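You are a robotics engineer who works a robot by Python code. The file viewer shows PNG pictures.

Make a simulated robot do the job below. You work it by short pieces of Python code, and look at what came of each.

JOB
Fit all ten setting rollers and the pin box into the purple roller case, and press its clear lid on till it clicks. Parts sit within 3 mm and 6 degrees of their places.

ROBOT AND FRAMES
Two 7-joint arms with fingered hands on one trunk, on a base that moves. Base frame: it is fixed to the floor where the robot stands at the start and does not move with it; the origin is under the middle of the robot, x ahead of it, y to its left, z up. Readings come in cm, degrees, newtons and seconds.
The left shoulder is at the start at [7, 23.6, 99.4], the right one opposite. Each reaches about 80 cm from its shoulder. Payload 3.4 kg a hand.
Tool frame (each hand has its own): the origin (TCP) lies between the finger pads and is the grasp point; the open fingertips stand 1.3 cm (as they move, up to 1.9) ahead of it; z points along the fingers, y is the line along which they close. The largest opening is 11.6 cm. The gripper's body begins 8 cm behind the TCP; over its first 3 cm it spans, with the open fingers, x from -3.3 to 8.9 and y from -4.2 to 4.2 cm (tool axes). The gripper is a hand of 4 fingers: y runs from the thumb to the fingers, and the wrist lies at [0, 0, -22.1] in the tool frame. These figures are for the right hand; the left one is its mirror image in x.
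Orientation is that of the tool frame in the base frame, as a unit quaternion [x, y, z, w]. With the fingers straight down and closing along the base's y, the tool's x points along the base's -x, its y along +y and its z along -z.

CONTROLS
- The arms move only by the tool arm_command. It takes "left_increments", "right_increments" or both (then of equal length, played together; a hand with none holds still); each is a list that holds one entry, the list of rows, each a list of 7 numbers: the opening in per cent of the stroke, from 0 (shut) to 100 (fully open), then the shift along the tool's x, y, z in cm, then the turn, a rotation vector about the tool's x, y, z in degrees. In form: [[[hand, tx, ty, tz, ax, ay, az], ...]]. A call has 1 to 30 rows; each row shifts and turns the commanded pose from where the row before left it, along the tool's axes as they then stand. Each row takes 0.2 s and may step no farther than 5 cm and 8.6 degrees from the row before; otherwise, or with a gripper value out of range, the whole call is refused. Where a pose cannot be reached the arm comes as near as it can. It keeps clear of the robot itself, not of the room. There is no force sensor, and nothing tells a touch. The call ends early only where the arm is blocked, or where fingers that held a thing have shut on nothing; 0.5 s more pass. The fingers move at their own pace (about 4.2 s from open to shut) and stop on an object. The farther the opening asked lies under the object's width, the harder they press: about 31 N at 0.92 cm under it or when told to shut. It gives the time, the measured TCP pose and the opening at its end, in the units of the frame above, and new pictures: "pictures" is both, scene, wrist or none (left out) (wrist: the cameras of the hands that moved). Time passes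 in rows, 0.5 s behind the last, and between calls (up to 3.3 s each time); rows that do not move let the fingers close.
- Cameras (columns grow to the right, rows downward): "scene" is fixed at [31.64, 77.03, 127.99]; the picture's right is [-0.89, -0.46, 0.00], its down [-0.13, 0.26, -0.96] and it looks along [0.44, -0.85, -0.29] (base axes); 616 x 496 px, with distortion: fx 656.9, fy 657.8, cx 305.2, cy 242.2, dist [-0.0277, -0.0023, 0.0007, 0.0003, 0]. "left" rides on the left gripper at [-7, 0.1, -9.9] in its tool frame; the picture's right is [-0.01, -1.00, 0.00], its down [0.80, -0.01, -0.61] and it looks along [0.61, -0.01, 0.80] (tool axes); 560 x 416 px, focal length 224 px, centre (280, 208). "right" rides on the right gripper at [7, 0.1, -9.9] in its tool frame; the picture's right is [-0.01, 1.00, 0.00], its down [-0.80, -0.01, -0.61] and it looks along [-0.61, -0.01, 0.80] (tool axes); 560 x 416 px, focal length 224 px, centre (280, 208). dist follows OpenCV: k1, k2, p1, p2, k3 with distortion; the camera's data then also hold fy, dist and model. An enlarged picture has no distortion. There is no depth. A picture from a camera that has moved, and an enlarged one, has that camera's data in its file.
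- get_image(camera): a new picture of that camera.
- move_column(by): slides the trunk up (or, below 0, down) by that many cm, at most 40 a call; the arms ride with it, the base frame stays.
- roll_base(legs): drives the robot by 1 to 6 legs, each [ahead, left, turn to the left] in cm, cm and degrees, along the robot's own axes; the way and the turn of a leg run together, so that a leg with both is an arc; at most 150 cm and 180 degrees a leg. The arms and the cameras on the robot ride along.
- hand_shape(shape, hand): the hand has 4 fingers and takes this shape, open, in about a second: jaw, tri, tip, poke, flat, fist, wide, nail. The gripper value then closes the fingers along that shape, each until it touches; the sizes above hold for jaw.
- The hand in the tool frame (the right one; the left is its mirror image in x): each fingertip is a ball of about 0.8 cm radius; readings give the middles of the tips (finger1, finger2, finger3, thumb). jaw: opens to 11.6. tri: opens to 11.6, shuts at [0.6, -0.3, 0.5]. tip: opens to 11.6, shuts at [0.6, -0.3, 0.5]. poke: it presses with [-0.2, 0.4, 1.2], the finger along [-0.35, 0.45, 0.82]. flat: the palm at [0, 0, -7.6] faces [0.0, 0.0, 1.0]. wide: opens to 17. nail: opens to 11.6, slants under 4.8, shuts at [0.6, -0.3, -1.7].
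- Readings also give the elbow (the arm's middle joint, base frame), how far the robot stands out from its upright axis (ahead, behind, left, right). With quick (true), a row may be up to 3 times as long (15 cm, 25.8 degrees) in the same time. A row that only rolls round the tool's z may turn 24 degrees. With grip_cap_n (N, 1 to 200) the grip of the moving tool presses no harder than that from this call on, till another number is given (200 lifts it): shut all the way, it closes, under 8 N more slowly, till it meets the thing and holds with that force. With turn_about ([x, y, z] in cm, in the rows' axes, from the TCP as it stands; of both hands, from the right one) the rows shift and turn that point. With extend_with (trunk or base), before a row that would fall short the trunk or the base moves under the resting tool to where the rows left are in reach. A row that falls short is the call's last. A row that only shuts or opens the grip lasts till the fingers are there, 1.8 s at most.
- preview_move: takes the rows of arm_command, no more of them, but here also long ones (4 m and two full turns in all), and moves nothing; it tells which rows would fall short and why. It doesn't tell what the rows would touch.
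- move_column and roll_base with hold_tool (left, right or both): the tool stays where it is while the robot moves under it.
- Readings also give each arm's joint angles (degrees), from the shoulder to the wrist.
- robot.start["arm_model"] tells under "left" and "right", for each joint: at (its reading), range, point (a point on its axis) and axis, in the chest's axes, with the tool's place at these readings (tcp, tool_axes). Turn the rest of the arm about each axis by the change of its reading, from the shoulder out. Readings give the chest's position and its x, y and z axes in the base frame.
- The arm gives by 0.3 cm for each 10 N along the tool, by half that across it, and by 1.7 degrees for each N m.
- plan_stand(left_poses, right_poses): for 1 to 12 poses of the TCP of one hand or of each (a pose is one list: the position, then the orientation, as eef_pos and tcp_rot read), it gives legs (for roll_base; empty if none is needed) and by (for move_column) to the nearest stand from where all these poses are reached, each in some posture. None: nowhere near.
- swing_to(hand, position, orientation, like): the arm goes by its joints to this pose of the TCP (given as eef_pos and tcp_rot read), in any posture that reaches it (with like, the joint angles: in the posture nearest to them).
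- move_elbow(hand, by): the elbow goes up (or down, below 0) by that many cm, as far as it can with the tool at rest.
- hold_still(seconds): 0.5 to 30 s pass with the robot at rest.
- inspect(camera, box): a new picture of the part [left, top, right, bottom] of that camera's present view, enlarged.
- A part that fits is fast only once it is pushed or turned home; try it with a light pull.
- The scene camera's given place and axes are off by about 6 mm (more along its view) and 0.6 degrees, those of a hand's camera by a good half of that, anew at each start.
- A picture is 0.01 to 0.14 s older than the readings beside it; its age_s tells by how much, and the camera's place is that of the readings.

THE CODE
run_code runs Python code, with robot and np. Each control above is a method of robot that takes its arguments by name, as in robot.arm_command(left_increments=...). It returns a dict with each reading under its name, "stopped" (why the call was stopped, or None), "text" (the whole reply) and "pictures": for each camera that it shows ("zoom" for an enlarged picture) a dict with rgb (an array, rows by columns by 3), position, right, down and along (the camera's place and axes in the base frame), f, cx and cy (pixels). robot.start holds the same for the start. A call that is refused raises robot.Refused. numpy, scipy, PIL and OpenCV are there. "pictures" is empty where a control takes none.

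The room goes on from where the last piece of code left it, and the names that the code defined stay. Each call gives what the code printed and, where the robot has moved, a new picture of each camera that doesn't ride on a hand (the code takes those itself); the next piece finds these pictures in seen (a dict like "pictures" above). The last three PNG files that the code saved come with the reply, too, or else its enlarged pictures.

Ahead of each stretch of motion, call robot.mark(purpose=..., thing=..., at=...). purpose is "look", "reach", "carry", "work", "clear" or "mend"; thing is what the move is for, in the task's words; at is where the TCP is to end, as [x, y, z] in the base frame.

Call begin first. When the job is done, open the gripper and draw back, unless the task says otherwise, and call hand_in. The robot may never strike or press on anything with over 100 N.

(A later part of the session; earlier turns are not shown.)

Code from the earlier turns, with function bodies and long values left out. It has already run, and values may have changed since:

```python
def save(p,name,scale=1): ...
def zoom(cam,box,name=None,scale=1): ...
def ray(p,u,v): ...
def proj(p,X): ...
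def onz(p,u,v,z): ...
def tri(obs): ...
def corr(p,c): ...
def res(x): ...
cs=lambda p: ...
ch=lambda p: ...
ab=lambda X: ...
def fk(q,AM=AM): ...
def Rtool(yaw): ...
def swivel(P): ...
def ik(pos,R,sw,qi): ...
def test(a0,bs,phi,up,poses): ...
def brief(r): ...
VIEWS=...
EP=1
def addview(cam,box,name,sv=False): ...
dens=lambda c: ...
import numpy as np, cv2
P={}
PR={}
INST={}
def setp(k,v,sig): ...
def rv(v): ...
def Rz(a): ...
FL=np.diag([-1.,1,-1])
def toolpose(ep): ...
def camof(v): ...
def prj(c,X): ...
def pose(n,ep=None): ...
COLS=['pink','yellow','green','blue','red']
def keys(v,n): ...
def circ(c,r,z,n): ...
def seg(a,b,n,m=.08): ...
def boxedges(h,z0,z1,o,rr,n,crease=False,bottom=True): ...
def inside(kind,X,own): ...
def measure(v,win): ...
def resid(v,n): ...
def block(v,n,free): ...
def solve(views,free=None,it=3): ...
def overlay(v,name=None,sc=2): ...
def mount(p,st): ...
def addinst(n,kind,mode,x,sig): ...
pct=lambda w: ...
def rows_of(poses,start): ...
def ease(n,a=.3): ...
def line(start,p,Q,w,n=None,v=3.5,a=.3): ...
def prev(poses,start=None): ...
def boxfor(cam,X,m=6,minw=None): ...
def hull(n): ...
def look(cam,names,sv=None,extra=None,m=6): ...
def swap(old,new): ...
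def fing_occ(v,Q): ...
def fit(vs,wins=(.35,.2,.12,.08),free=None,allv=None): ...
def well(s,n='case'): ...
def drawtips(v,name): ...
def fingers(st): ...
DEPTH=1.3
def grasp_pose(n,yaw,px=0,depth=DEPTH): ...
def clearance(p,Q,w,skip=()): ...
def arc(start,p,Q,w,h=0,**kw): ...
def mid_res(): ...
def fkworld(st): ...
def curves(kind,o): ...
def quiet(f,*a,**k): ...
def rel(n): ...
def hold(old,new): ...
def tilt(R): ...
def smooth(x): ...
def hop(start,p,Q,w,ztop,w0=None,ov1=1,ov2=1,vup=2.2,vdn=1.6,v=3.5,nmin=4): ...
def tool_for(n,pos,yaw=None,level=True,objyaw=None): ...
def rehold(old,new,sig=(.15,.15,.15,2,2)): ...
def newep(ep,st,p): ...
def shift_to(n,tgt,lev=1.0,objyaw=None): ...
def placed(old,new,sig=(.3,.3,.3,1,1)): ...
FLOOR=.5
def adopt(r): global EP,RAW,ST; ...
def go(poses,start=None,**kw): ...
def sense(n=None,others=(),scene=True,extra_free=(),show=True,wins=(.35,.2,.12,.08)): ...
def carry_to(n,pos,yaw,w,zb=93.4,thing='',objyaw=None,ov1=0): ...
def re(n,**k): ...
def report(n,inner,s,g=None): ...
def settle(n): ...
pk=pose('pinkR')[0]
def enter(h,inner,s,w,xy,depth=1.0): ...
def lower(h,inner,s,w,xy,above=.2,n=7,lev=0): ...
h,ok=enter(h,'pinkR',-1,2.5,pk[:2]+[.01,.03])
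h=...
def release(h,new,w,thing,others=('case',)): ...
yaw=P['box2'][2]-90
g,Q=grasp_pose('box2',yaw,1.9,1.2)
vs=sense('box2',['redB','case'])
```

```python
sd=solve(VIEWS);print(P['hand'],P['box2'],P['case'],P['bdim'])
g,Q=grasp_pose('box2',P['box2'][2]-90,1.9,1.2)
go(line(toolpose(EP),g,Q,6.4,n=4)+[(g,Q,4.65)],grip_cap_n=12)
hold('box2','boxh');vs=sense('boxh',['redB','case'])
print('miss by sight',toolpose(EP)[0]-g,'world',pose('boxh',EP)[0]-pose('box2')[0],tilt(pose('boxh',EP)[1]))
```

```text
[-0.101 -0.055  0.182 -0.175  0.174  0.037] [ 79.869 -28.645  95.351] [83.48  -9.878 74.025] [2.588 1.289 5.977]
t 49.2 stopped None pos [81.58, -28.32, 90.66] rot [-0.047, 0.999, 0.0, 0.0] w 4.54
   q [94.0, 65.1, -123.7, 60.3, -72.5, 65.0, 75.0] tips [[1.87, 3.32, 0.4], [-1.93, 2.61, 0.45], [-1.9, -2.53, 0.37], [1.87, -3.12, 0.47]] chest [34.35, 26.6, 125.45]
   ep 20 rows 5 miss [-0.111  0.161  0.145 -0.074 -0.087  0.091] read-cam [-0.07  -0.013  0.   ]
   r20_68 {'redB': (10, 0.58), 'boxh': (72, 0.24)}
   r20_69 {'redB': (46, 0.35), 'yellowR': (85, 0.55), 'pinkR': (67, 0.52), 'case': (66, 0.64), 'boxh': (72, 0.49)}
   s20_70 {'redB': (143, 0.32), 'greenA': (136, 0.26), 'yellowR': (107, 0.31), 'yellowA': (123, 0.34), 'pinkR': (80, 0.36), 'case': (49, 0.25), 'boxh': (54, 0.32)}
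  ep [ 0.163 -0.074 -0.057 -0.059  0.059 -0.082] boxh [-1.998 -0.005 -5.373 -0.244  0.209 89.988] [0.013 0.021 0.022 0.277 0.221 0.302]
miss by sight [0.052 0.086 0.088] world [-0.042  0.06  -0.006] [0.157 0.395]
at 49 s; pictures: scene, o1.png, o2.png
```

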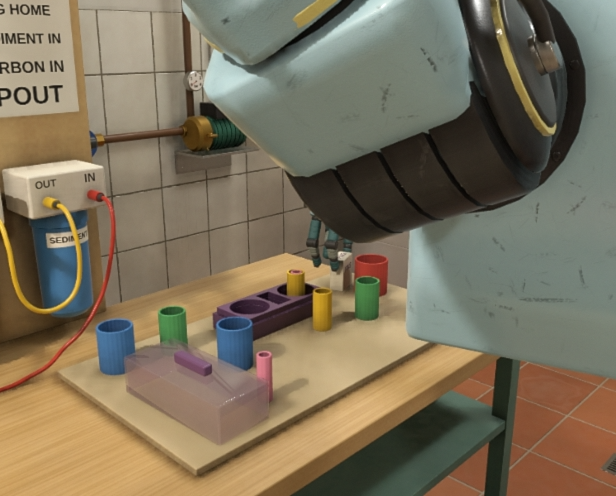

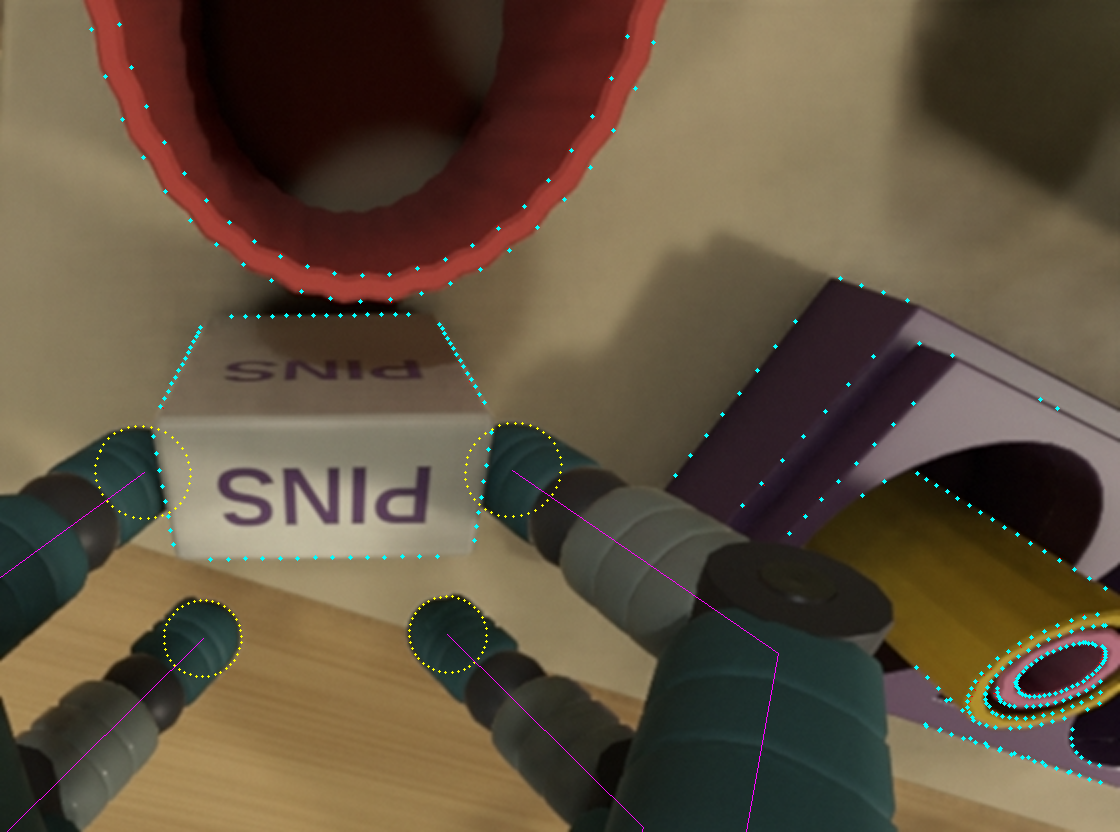

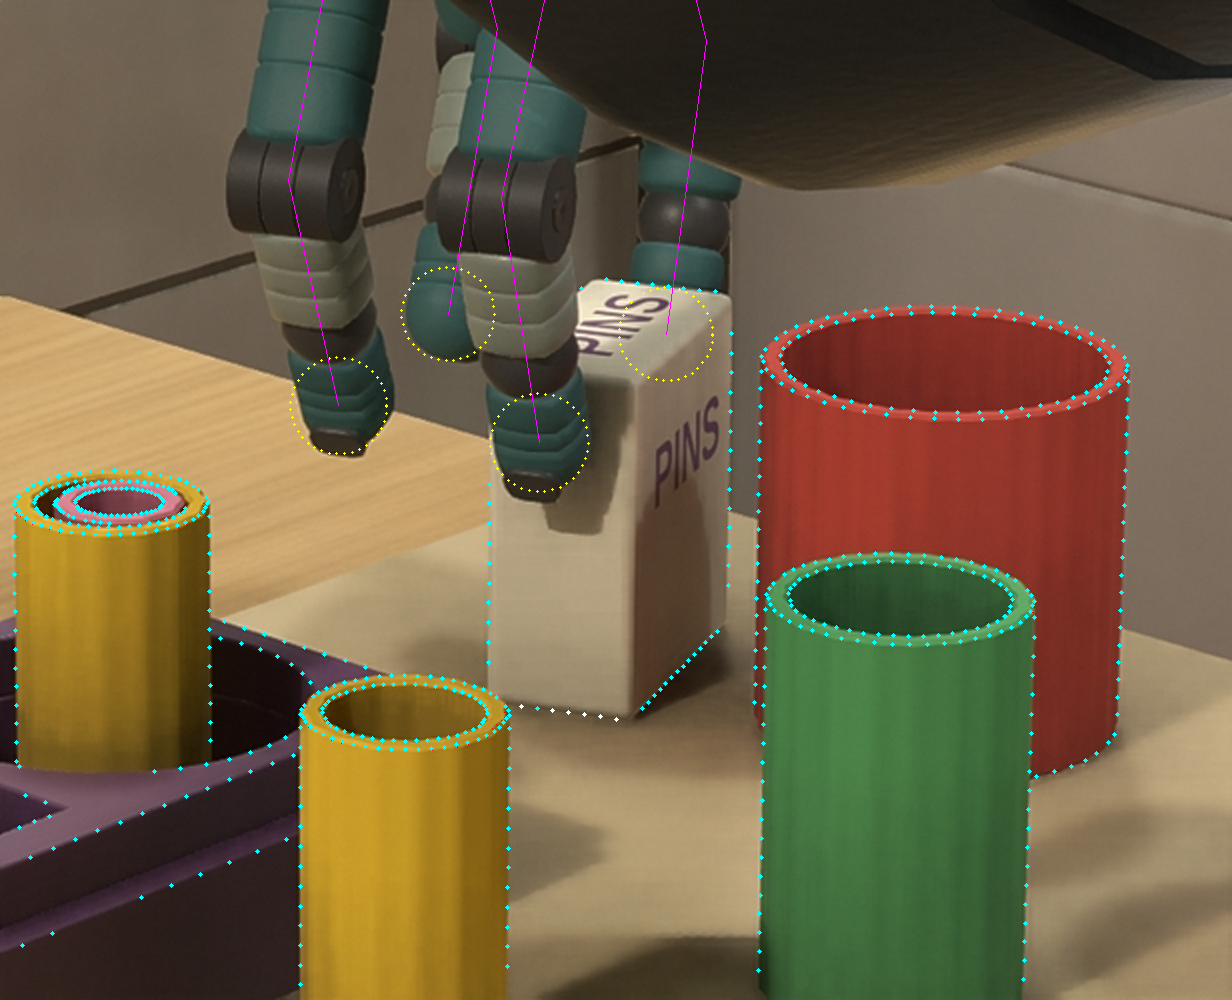

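```python
ZT=P['zm'][0]+P['cdim'][2]
def yawof(n):
    Q=pose(n,EP)[1];return np.degrees(np.arctan2(Q[1,0],Q[0,0]))
c0=well(0)
g=carry_to('boxh',np.array([c0[0],c0[1],ZT+.9]),None,4.65,thing='pin box',objyaw=P['case'][2]+90)
h=re('boxh',sig=(.3,.3,.3,3,3));vs=sense(h,['case']);report(h,None,0,g);print(yawof(h)-P['case'][2]-90)
```

```text
t 54.3 stopped None pos [83.95, -7.88, 95.13] rot [-0.601, 0.799, 0.005, 0.001] w 4.69
   q [101.5, 58.0, -119.8, 89.3, -82.7, 70.1, 43.9] tips [[1.88, 3.34, 0.52], [-1.87, 2.98, 0.38], [-1.94, -3.02, 0.44], [1.87, -3.12, 0.47]] chest [34.3, 26.72, 125.44]
   ep 21 rows 20 miss [ 0.042  0.066  0.048  0.412  0.02  -0.079] read-cam [-0.133  0.035  0.006]
   r21_71 {'case': (56, 0.67), 'boxh#5': (72, 0.32)}
   r21_72 {'yellowR': (66, 0.53), 'yellowA': (85, 0.31), 'pinkR': (76, 0.43), 'case': (123, 0.46), 'boxh#5': (72, 0.43)}
   s21_73 {'yellowR': (57, 0.35), 'yellowA': (108, 0.36), 'pinkR': (70, 0.39), 'blueA': (42, 0.31), 'case': (179, 0.41), 'boxh#5': (55, 0.38)}
  ep [-0.031  0.1   -0.099 -0.119  0.02  -0.056] boxh#5 [-1.946  0.055 -5.441 -0.055 -0.335 90.158] [0.012 0.018 0.017 0.245 0.213 0.339]
bottom-well [-0.04   0.262  3.833] tilt [ 0.069 -0.868] | miss [ 0.011  0.166 -0.051]
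0.037035320347044376
at 54 s; pictures: scene, o1.png, o2.png
```

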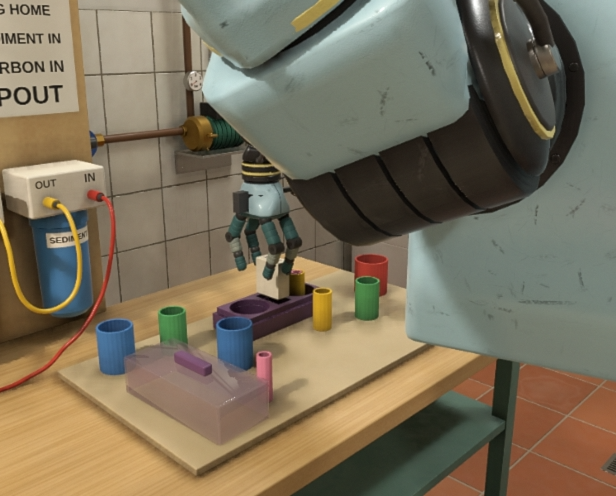

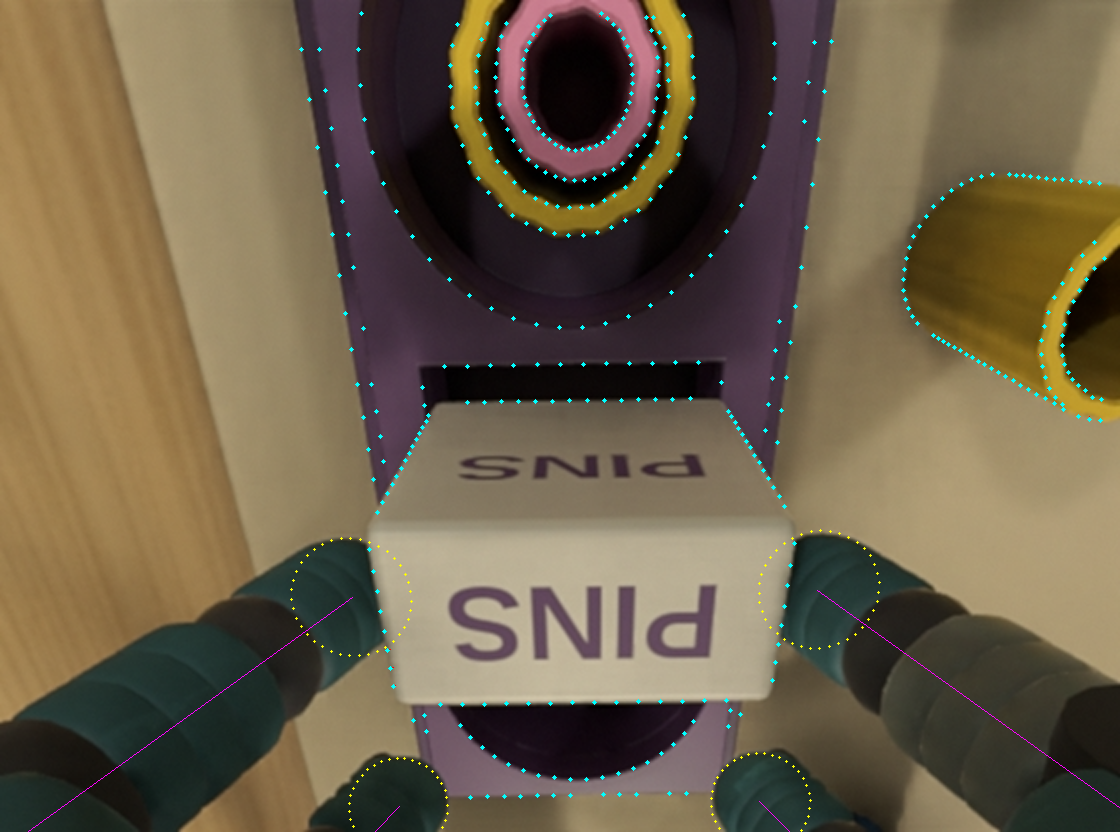

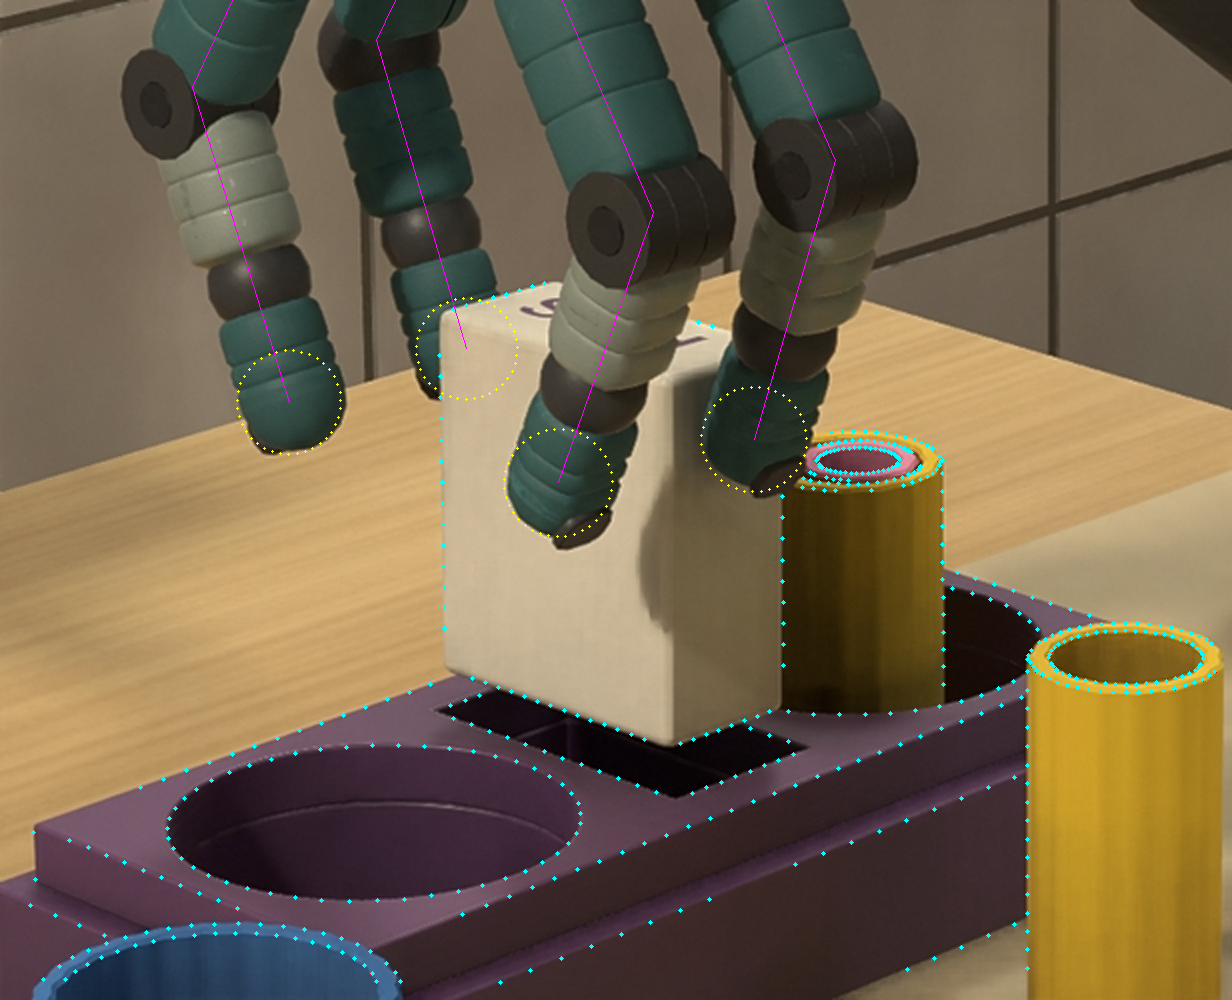

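```python
def qsense(h,others=('case',)):
    h=re(h,sig=(.3,.3,.5,3,3));vs=quiet(sense,h,list(others))
    q=[(len(v['m'][h][0]),round(float(np.median(abs(resid(v,h)))),2)) for v in vs if h in v['m']];qc=[round(float(np.median(abs(resid(v,CASE)))),2) for v in vs if CASE in v['m']]
    print('   in hand',P[h],'fit',q,'case',qc);return h
CASE='case'
def insert(h,inner,s,w,xy,xyend,ztop,objyaw=None,tol=.085,n=7):
    for k in range(3):
        p=pose(h,EP)[0]
        if np.linalg.norm(p[:2]-xy)<(tol if k else .06):break
        g,Q=shift_to(h,[xy[0],xy[1],min(p[2],ztop+(.35 if k==0 else .22))],.7 if k==0 else 0,objyaw if k==0 else None)
        go(line(toolpose(EP),g,Q,w,n=2 if k==0 else 1));h=qsense(h);report(h,inner,s,g)
    p=pose(h,EP)[0]
    if np.linalg.norm(p[:2]-xy)>tol:return h,False
    z0=P[h][2];x=p[:2]+.7*(xy-p[:2])
    g,Q=shift_to(h,[x[0],x[1],ztop-.8],0);go(line(toolpose(EP),g,Q,w,n=3));h=qsense(h);report(h,inner,s,g)
    if not(abs(P[h][2]-z0)<.2 and abs(toolpose(EP)[0][2]-g[2])<.3 and np.abs(tilt(pose(h,EP)[1])).max()<2.5):return h,False
    g,Q=shift_to(h,[xyend[0],xyend[1],P['zm'][0]+FLOOR+.15],.5);go(line(toolpose(EP),g,Q,w,n=n));h=qsense(h);report(h,inner,s,g)
    return h,True
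h,ok=insert(h,None,0,4.65,c0[:2],c0[:2],ZT,objyaw=P['case'][2]+90,n=4);print(ok,yawof(h)-P['case'][2]-90)
```

```text
t 55.2 stopped None pos [83.98, -8.16, 94.65] rot [-0.602, 0.799, 0.001, 0.0] w 4.64
   q [101.1, 58.1, -120.0, 89.2, -83.4, 69.5, 44.0] tips [[1.88, 3.34, 0.52], [-1.87, 2.98, 0.38], [-1.94, -3.02, 0.44], [1.87, -3.12, 0.47]] chest [34.3, 26.71, 125.44]
   ep 22 rows 2 miss [-0.164 -0.056 -0.016  0.271 -0.184  0.048] read-cam [ 0.055 -0.085  0.083]
   in hand [-1.935  0.041 -5.43  -0.089 -0.559 90.082] fit [(72, 0.19), (72, 0.3), (54, 0.18)] case [0.64, 0.48, 0.37]
bottom-well [-0.04  -0.064  3.425] tilt [-0.217 -0.665] | miss [-0.071 -0.089  0.012]
t 56.4 stopped None pos [84.12, -7.97, 93.39] rot [-0.602, 0.799, 0.001, 0.0] w 4.69
   q [99.6, 57.4, -120.2, 88.5, -83.7, 68.0, 44.2] tips [[1.88, 3.34, 0.52], [-1.87, 2.98, 0.38], [-1.94, -3.02, 0.44], [1.87, -3.12, 0.47]] chest [34.3, 26.72, 125.44]
   ep 23 rows 3 miss [ 0.085  0.024 -0.002 -0.002 -0.046 -0.032] read-cam [-0.011  0.07  -0.038]
   in hand [-1.921  0.068 -5.405  0.182 -0.783 90.115] fit [(72, 0.16), (72, 0.31), (30, 0.18)] case [0.62, 0.44, 0.4]
bottom-well [-0.019  0.121  2.288] tilt [ 0.01 -0.97] | miss [0.019 0.118 0.003]
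t 57.8 stopped None pos [84.13, -8.07, 91.29] rot [-0.601, 0.799, -0.001, -0.004] w 4.69
   q [98.2, 55.1, -122.9, 86.5, -83.4, 64.8, 44.2] tips [[1.86, 3.3, 0.44], [-1.87, 2.98, 0.38], [-1.94, -3.02, 0.44], [1.87, -3.12, 0.47]] chest [34.3, 26.72, 125.46]
   ep 24 rows 4 miss [-0.025 -0.054 -0.12  -0.108  0.26   0.115] read-cam [0.072 0.005 0.13 ]
   in hand [-1.916  0.086 -5.399  0.422 -0.828 90.071] fit [(48, 0.13), (48, 0.23), (18, 0.25)] case [0.55, 0.44, 0.42]
bottom-well [-0.005  0.054  0.133] tilt [ 0.481 -0.529] | miss [ 0.033  0.05  -0.027]
True -0.01313249803162364
at 58 s; pictures: scene, o1.png, o2.png
```

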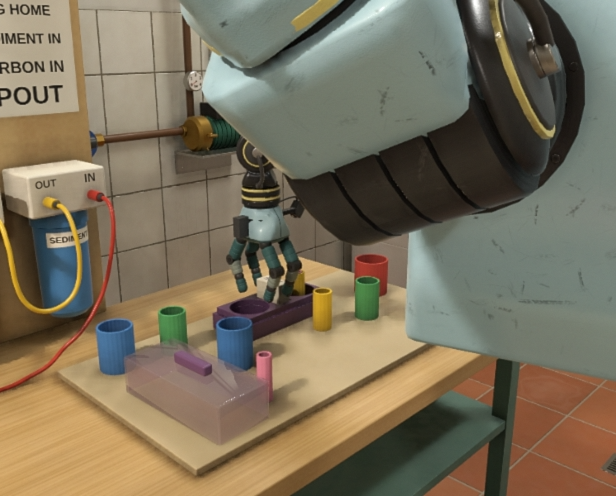

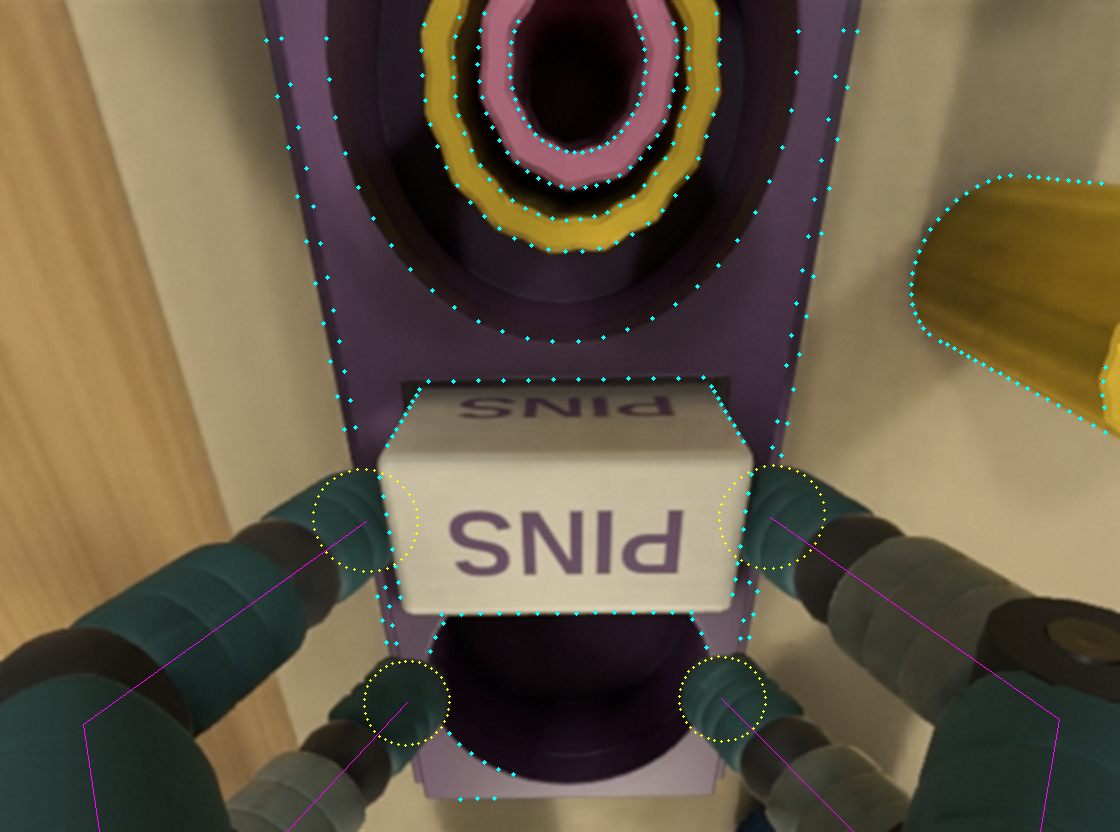

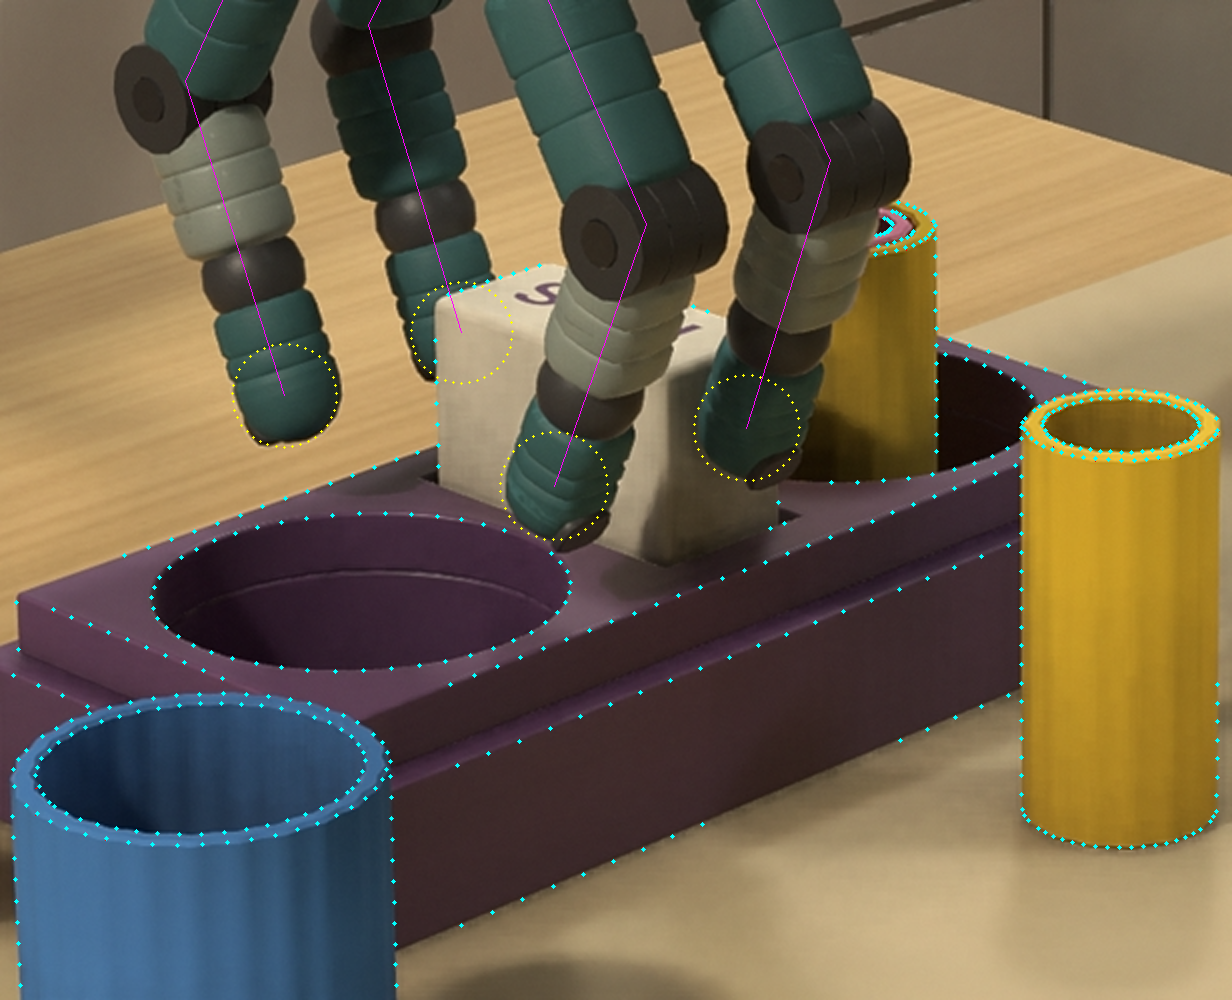

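```python
def setdown(h,new,w0,w,thing,xy,inner,s):
    t,R=toolpose(EP);p=pose(h,EP)[0];dz=p[2]-(P['zm'][0]+FLOOR);d=np.array(xy)-p[:2]
    if dz>.08:
        g=t+[*(.6*d if np.linalg.norm(d)>.06 else (0,0)),-(dz-.02)];go([(g,R,w0)]);h=qsense(h);report(h,inner,s,g)
    vs=release(h,new,w,thing);report(new,inner,s);settle(new);solve(vs,[new]);print(new,'rests',pose(new)[0]-well(s)-[0,0,FLOOR])
def hold(old,new):
    t,R=toolpose(EP);Rh=R@FL;p,Q=pose(old,EP);M=Rh.T@Q;z=M[:,2];c=np.cross([0,0,1],z);s=np.linalg.norm(c)+1e-12;tl=np.degrees(np.arcsin(s))*c/s;Y=rv(tl).T@M
    k=INST[old]['kind'];addinst(new,k,'hand',[*(Rh.T@(p-t)),tl[0],tl[1],np.degrees(np.arctan2(Y[1,0],Y[0,0]))],[.5,.5,.5,5,5,.01 if k in COLS else 5]);swap(old,new)
setdown(h,'boxC',4.65,6.2,'pin box',c0[:2],None,0)
def grasp_pose(n,yaw,px=0,depth=DEPTH,pitch=0):
    t,R=pose(n);k=INST[n]['kind'];hh=6.28 if k in COLS else 5.96
    Q=Rz(yaw)@rv([0,-pitch,0])@FL;return t+[0,0,hh-depth]-Q@[px,0,.48],Q
g,Q=grasp_pose('pinkB',74,1.9,1.3,24);print(g,Q[:,2],clearance(g,Q,3.2),clearance(g,Q,.5))
ps=hop(toolpose(EP),g+[0,0,3.3],Q,3.2,96.0,w0=6.2,ov1=0,ov2=2);print(prev(ps+line((g+[0,0,3.3],Q),g,Q,3.2,n=3))['text'])
```

```text
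t 58.6 stopped None pos [84.08, -7.94, 91.06] rot [-0.601, 0.799, -0.002, -0.005] w 4.69
   q [98.0, 55.0, -122.9, 86.4, -83.5, 64.6, 44.3] tips [[1.87, 3.27, 0.54], [-1.87, 2.98, 0.38], [-1.94, -3.02, 0.44], [1.87, -3.12, 0.47]] chest [34.28, 26.74, 125.46]
   ep 25 rows 1 miss [-0.007 -0.032 -0.037 -0.137 -0.079  0.012] read-cam [-0.029  0.063 -0.042]
   in hand [-1.951  0.038 -5.368 -0.024 -0.469 90.173] fit [(48, 0.13), (48, 0.32), (18, 0.2)] case [0.62, 0.43, 0.39]
bottom-well [0.012 0.014 0.015] tilt [0.112 0.04 ] | miss [-0.022  0.017 -0.04 ]
t 59.6 stopped None pos [84.08, -7.96, 91.01] rot [-0.601, 0.799, -0.002, -0.005] w 6.15
   q [98.0, 55.0, -122.9, 86.4, -83.5, 64.5, 44.3] tips [[1.84, 3.9, 0.46], [-1.9, 3.76, 0.39], [-1.91, -3.81, 0.37], [1.87, -3.84, 0.48]] chest [34.3, 26.72, 125.46]
   ep 26 rows 1 miss [ 0.009 -0.065 -0.036 -0.01  -0.004  0.014] read-cam [-0.023  0.059 -0.053]
boxC [ 83.497  -9.864  85.752  -0.054   0.05  164.104]
bottom-well [0.017 0.014 0.016] tilt [0.05  0.054]
boxC rests [0.021 0.018 0.017]
[71.751 14.737 91.427] [ 0.112  0.391 -0.914] {'pinkB': 0.58, 'lid': 0.74} {'pinkB': -0.77, 'lid': 0.74}
every row is in reach
right fingertips at the last pose, as now bent (base frame): [[67.5, 14.1, 90.2], [68.5, 17.4, 91.8], [75.8, 15.3, 91.9], [75.0, 12.0, 90.2]]
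at 60 s; pictures: scene, o1.png, o2.png
```

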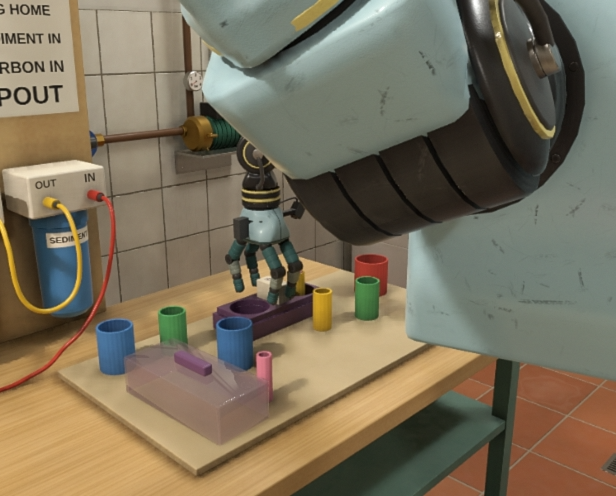

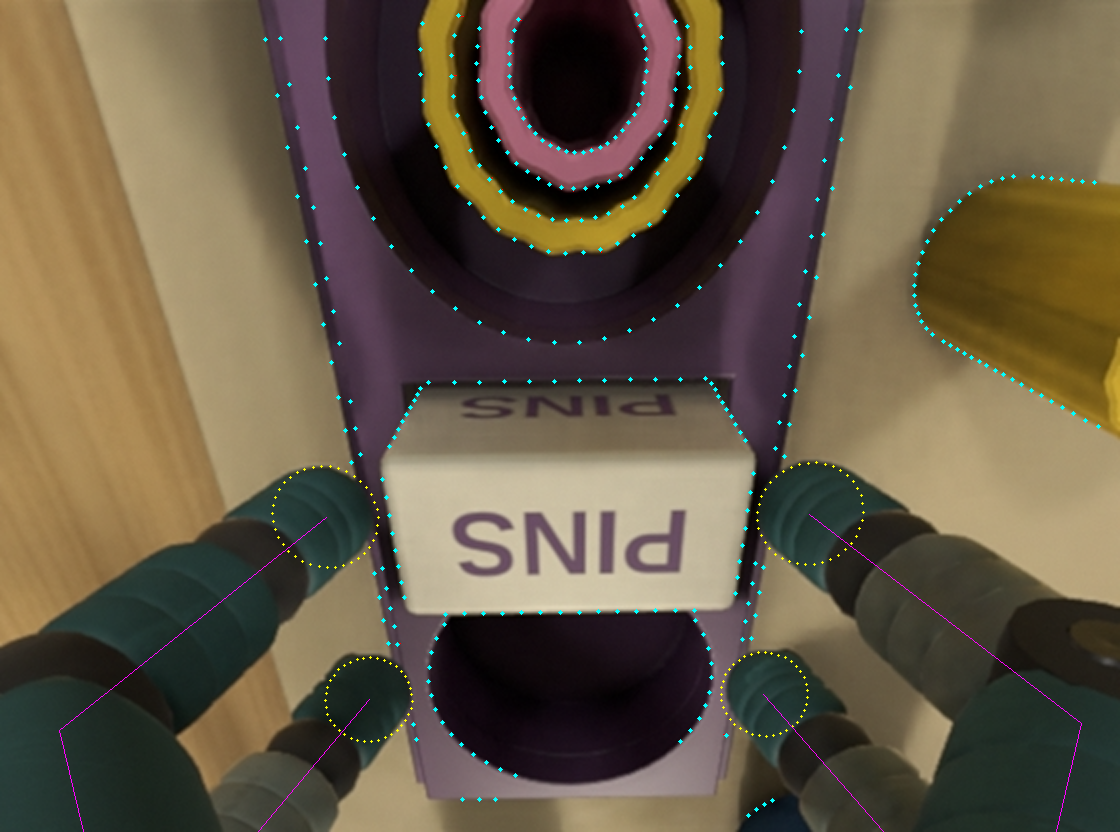

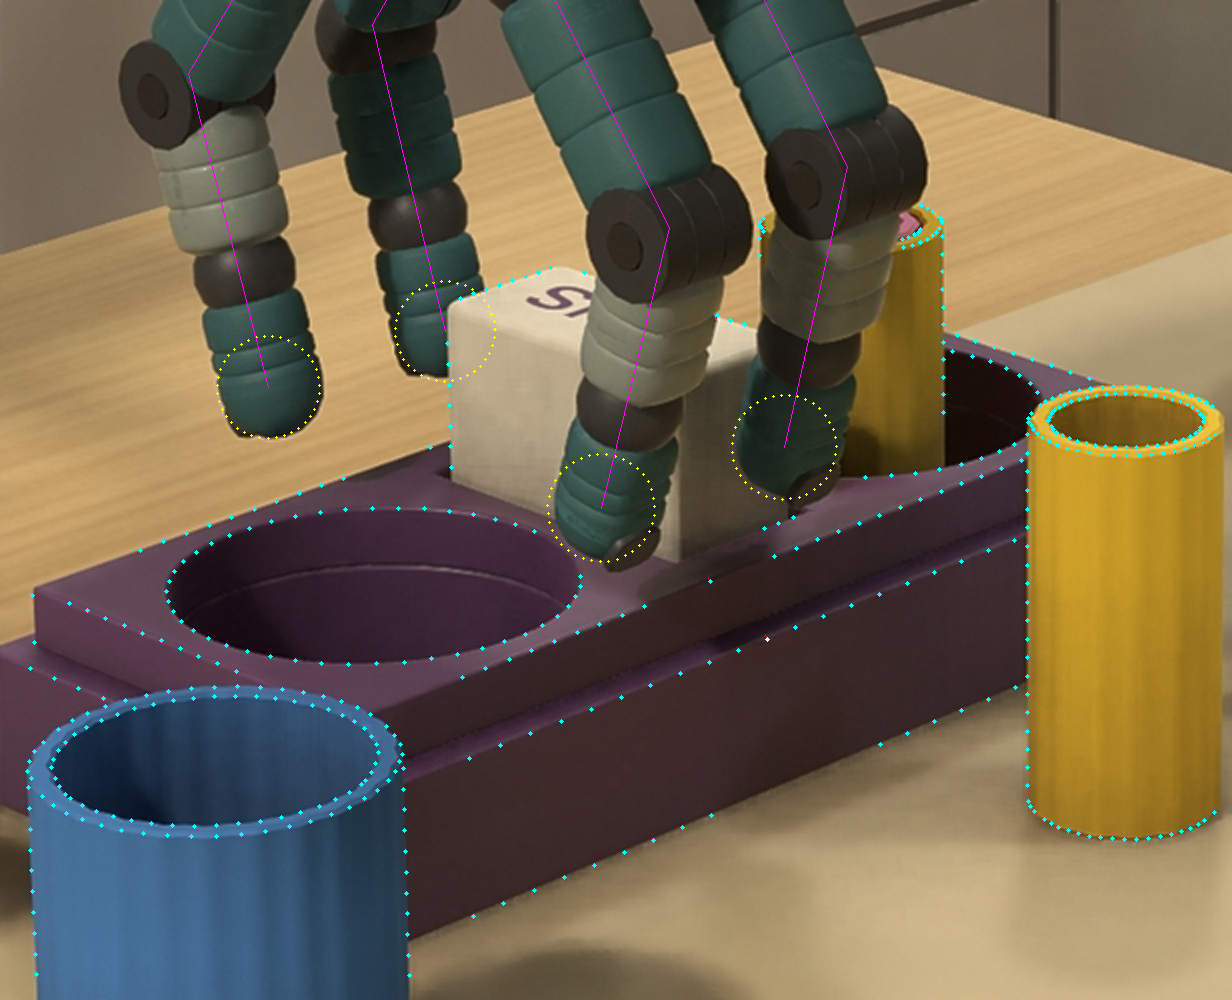

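```python
robot.mark(purpose='reach',thing='pink setting roller',at=g.tolist())
go(ps)
vs=sense('pinkB',['lid','blueA']);print('miss',toolpose(EP)[0]-g)
```

```text
t 63.1 stopped None pos [71.42, 14.46, 94.81] rot [-0.589, 0.781, 0.121, 0.165] w 3.18
   q [99.0, 60.1, -121.0, 129.7, -100.1, 45.6, 85.1] tips [[1.91, 2.44, 0.44], [-1.96, 2.39, 0.5], [-1.95, -2.4, 0.48], [1.86, -2.43, 0.47]] chest [34.27, 26.69, 125.39]
   ep 27 rows 15 miss [-0.142 -0.168  0.066 -0.272 -0.325 -0.095] read-cam [-0.189 -0.109  0.018]
   r27_89 {'pinkB': (155, 0.31), 'lid': (18, 0.78)}
   r27_90 {'pinkB': (157, 0.37), 'blueA': (85, 0.5), 'greenB': (4, 0.28), 'blueB': (106, 0.36), 'lid': (54, 0.33)}
   s27_91 {'yellowA': (15, 0.53), 'pinkB': (129, 0.31), 'blueA': (32, 0.25), 'lid': (25, 0.14)}
  ep [-0.094 -0.003  0.039 -0.028  0.115  0.092] pinkB [71.326 13.256  0.   ] None
miss [-0.236 -0.171  3.405]
at 63 s; pictures: scene, o1.png, o2.png
```

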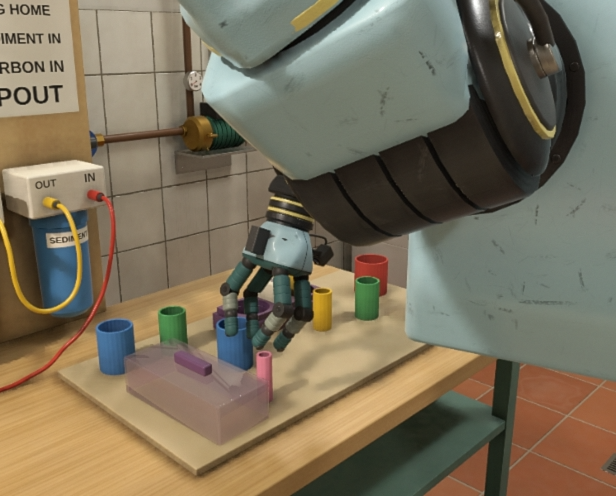

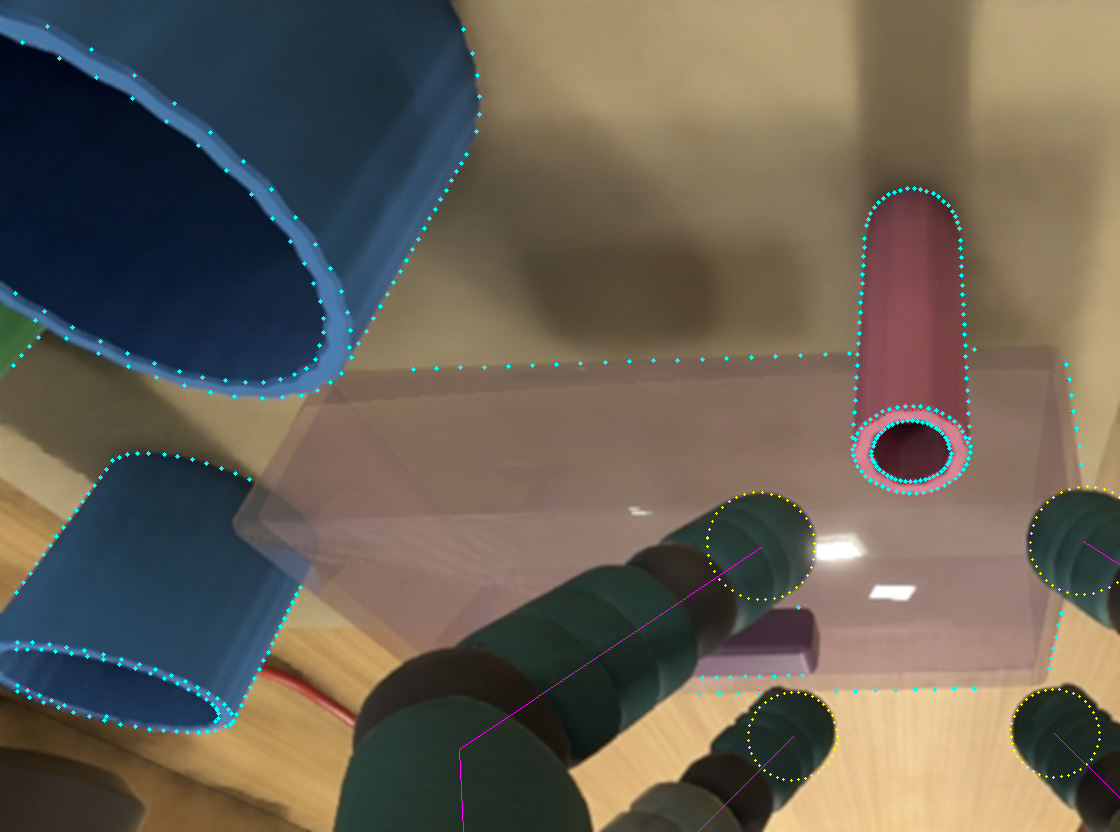

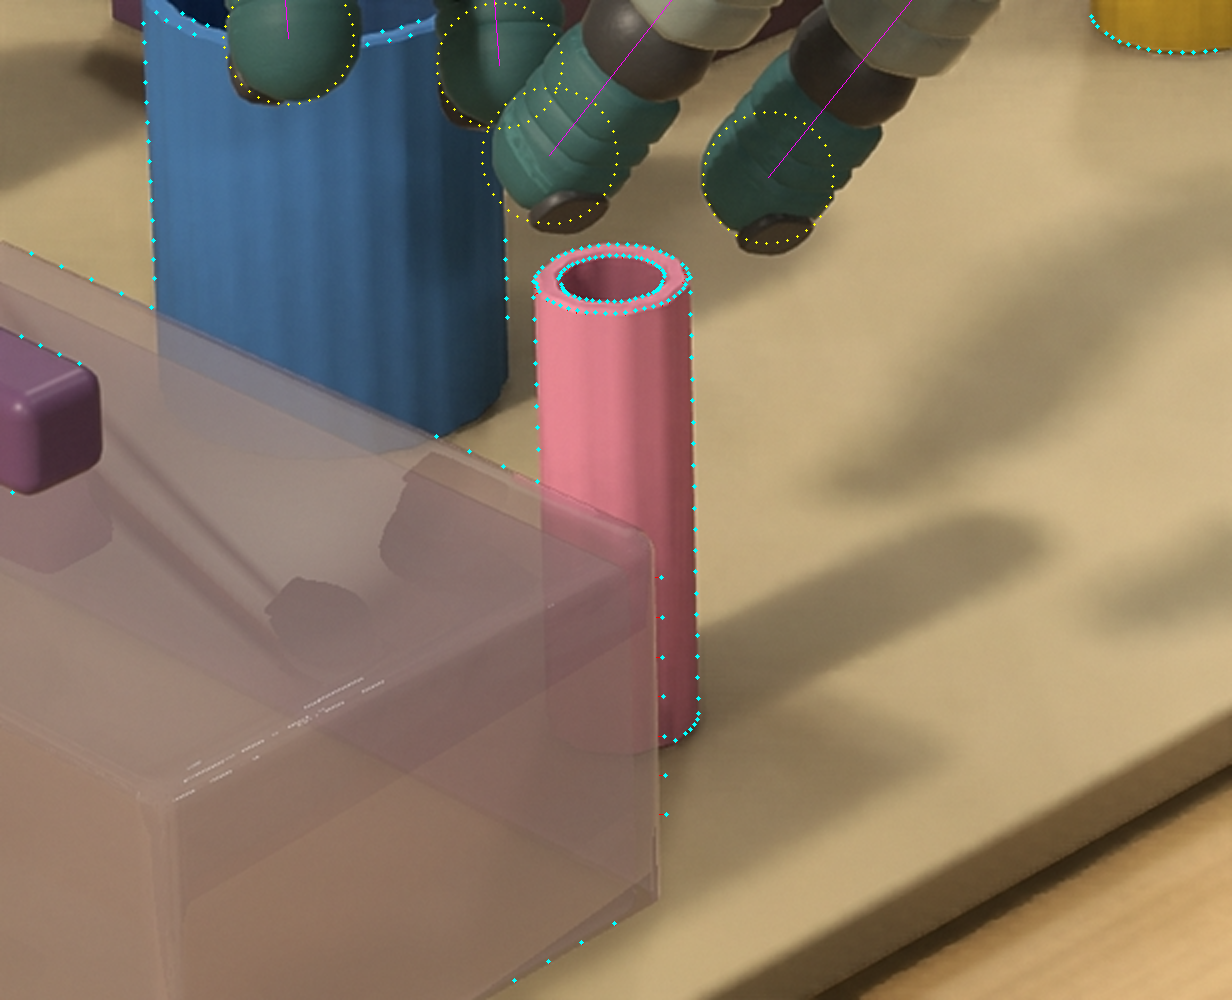

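```python
def grab(n,new,yaw,px,w0,w,cap,pitch=0,others=(),depth=1.3,scene=True):
    solve(VIEWS);g,Q=grasp_pose(n,yaw,px,depth,pitch)
    go(line(toolpose(EP),g,Q,w0,n=4)+[(g,Q,w)],grip_cap_n=cap)
    hold(n,new);PR[new][1][3:5]=3;vs=sense(new,list(others),scene=scene)
    d=pose(new,EP)[0]-pose(n)[0];tl=tilt(pose(new,EP)[1]);print('miss by sight',toolpose(EP)[0]-g,'moved',d,tl)
    return np.abs(d).max()<.4 and np.abs(tl).max()<3
ok=grab('pinkB','pBh',74,1.9,3.2,1.5,8,24,['lid','blueA'])
if ok:
    g=carry_to('pBh',well(1)+[0,0,FLOOR+.7],74,1.5,zb=93.0,thing='pink setting roller')
    h=qsense('pBh');report(h,None,1,g)
```

```text
t 65.4 stopped None pos [71.85, 14.74, 91.44] rot [-0.588, 0.781, 0.126, 0.167] w 1.56
   q [93.7, 57.2, -122.0, 125.6, -104.1, 41.4, 85.6] tips [[1.9, 1.5, 0.42], [-1.93, 0.68, 0.09], [-1.86, -0.61, 0.07], [1.86, -1.47, 0.41]] chest [34.26, 26.67, 125.39]
   ep 28 rows 5 miss [0.121 0.08  0.026 0.282 0.058 0.004] read-cam [-0.03  -0.075 -0.019]
   r28_92 {'pBh': (145, 0.39), 'lid': (16, 0.39)}
   r28_93 {'pBh': (145, 0.32), 'blueA': (67, 0.36), 'blueB': (54, 0.42), 'lid': (48, 0.39)}
   s28_94 {'yellowA': (15, 0.48), 'pBh': (53, 0.32), 'blueA': (27, 0.24), 'lid': (25, 0.13)}
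  ep [-0.081  0.022 -0.052 -0.053  0.066  0.021] pBh [ -3.937  -0.027  -4.921  -0.803  23.17  -73.963] [0.014 0.011 0.023 0.149 0.216 0.01 ]
miss by sight [ 0.04   0.102 -0.026] moved [0.039 0.066 0.063] [-0.856 -0.81 ]
t 69.9 stopped None pos [85.48, -3.43, 92.4] rot [-0.59, 0.782, 0.125, 0.156] w 1.43
   q [90.7, 61.5, -113.3, 85.0, -65.2, 55.1, 27.6] tips [[1.86, 1.67, 0.61], [-1.89, 1.44, 0.38], [-1.91, -1.37, 0.38], [1.9, -1.48, 0.52]] chest [34.46, 26.6, 125.35]
   ep 29 rows 20 miss [ 0.068 -0.164 -0.209 -0.123 -0.105  0.077] read-cam [-0.009  0.002  0.094]
   in hand [ -3.953   0.026  -5.019  -0.817  23.146 -73.963] fit [(126, 0.5), (119, 0.37), (53, 0.29)] case [0.94, 0.4, 0.48]
bottom-well [-0.002 -0.047  0.456] tilt [-0.139  0.062] | miss [ 0.029 -0.075 -0.15 ]
at 70 s; pictures: scene, o1.png, o2.png
```

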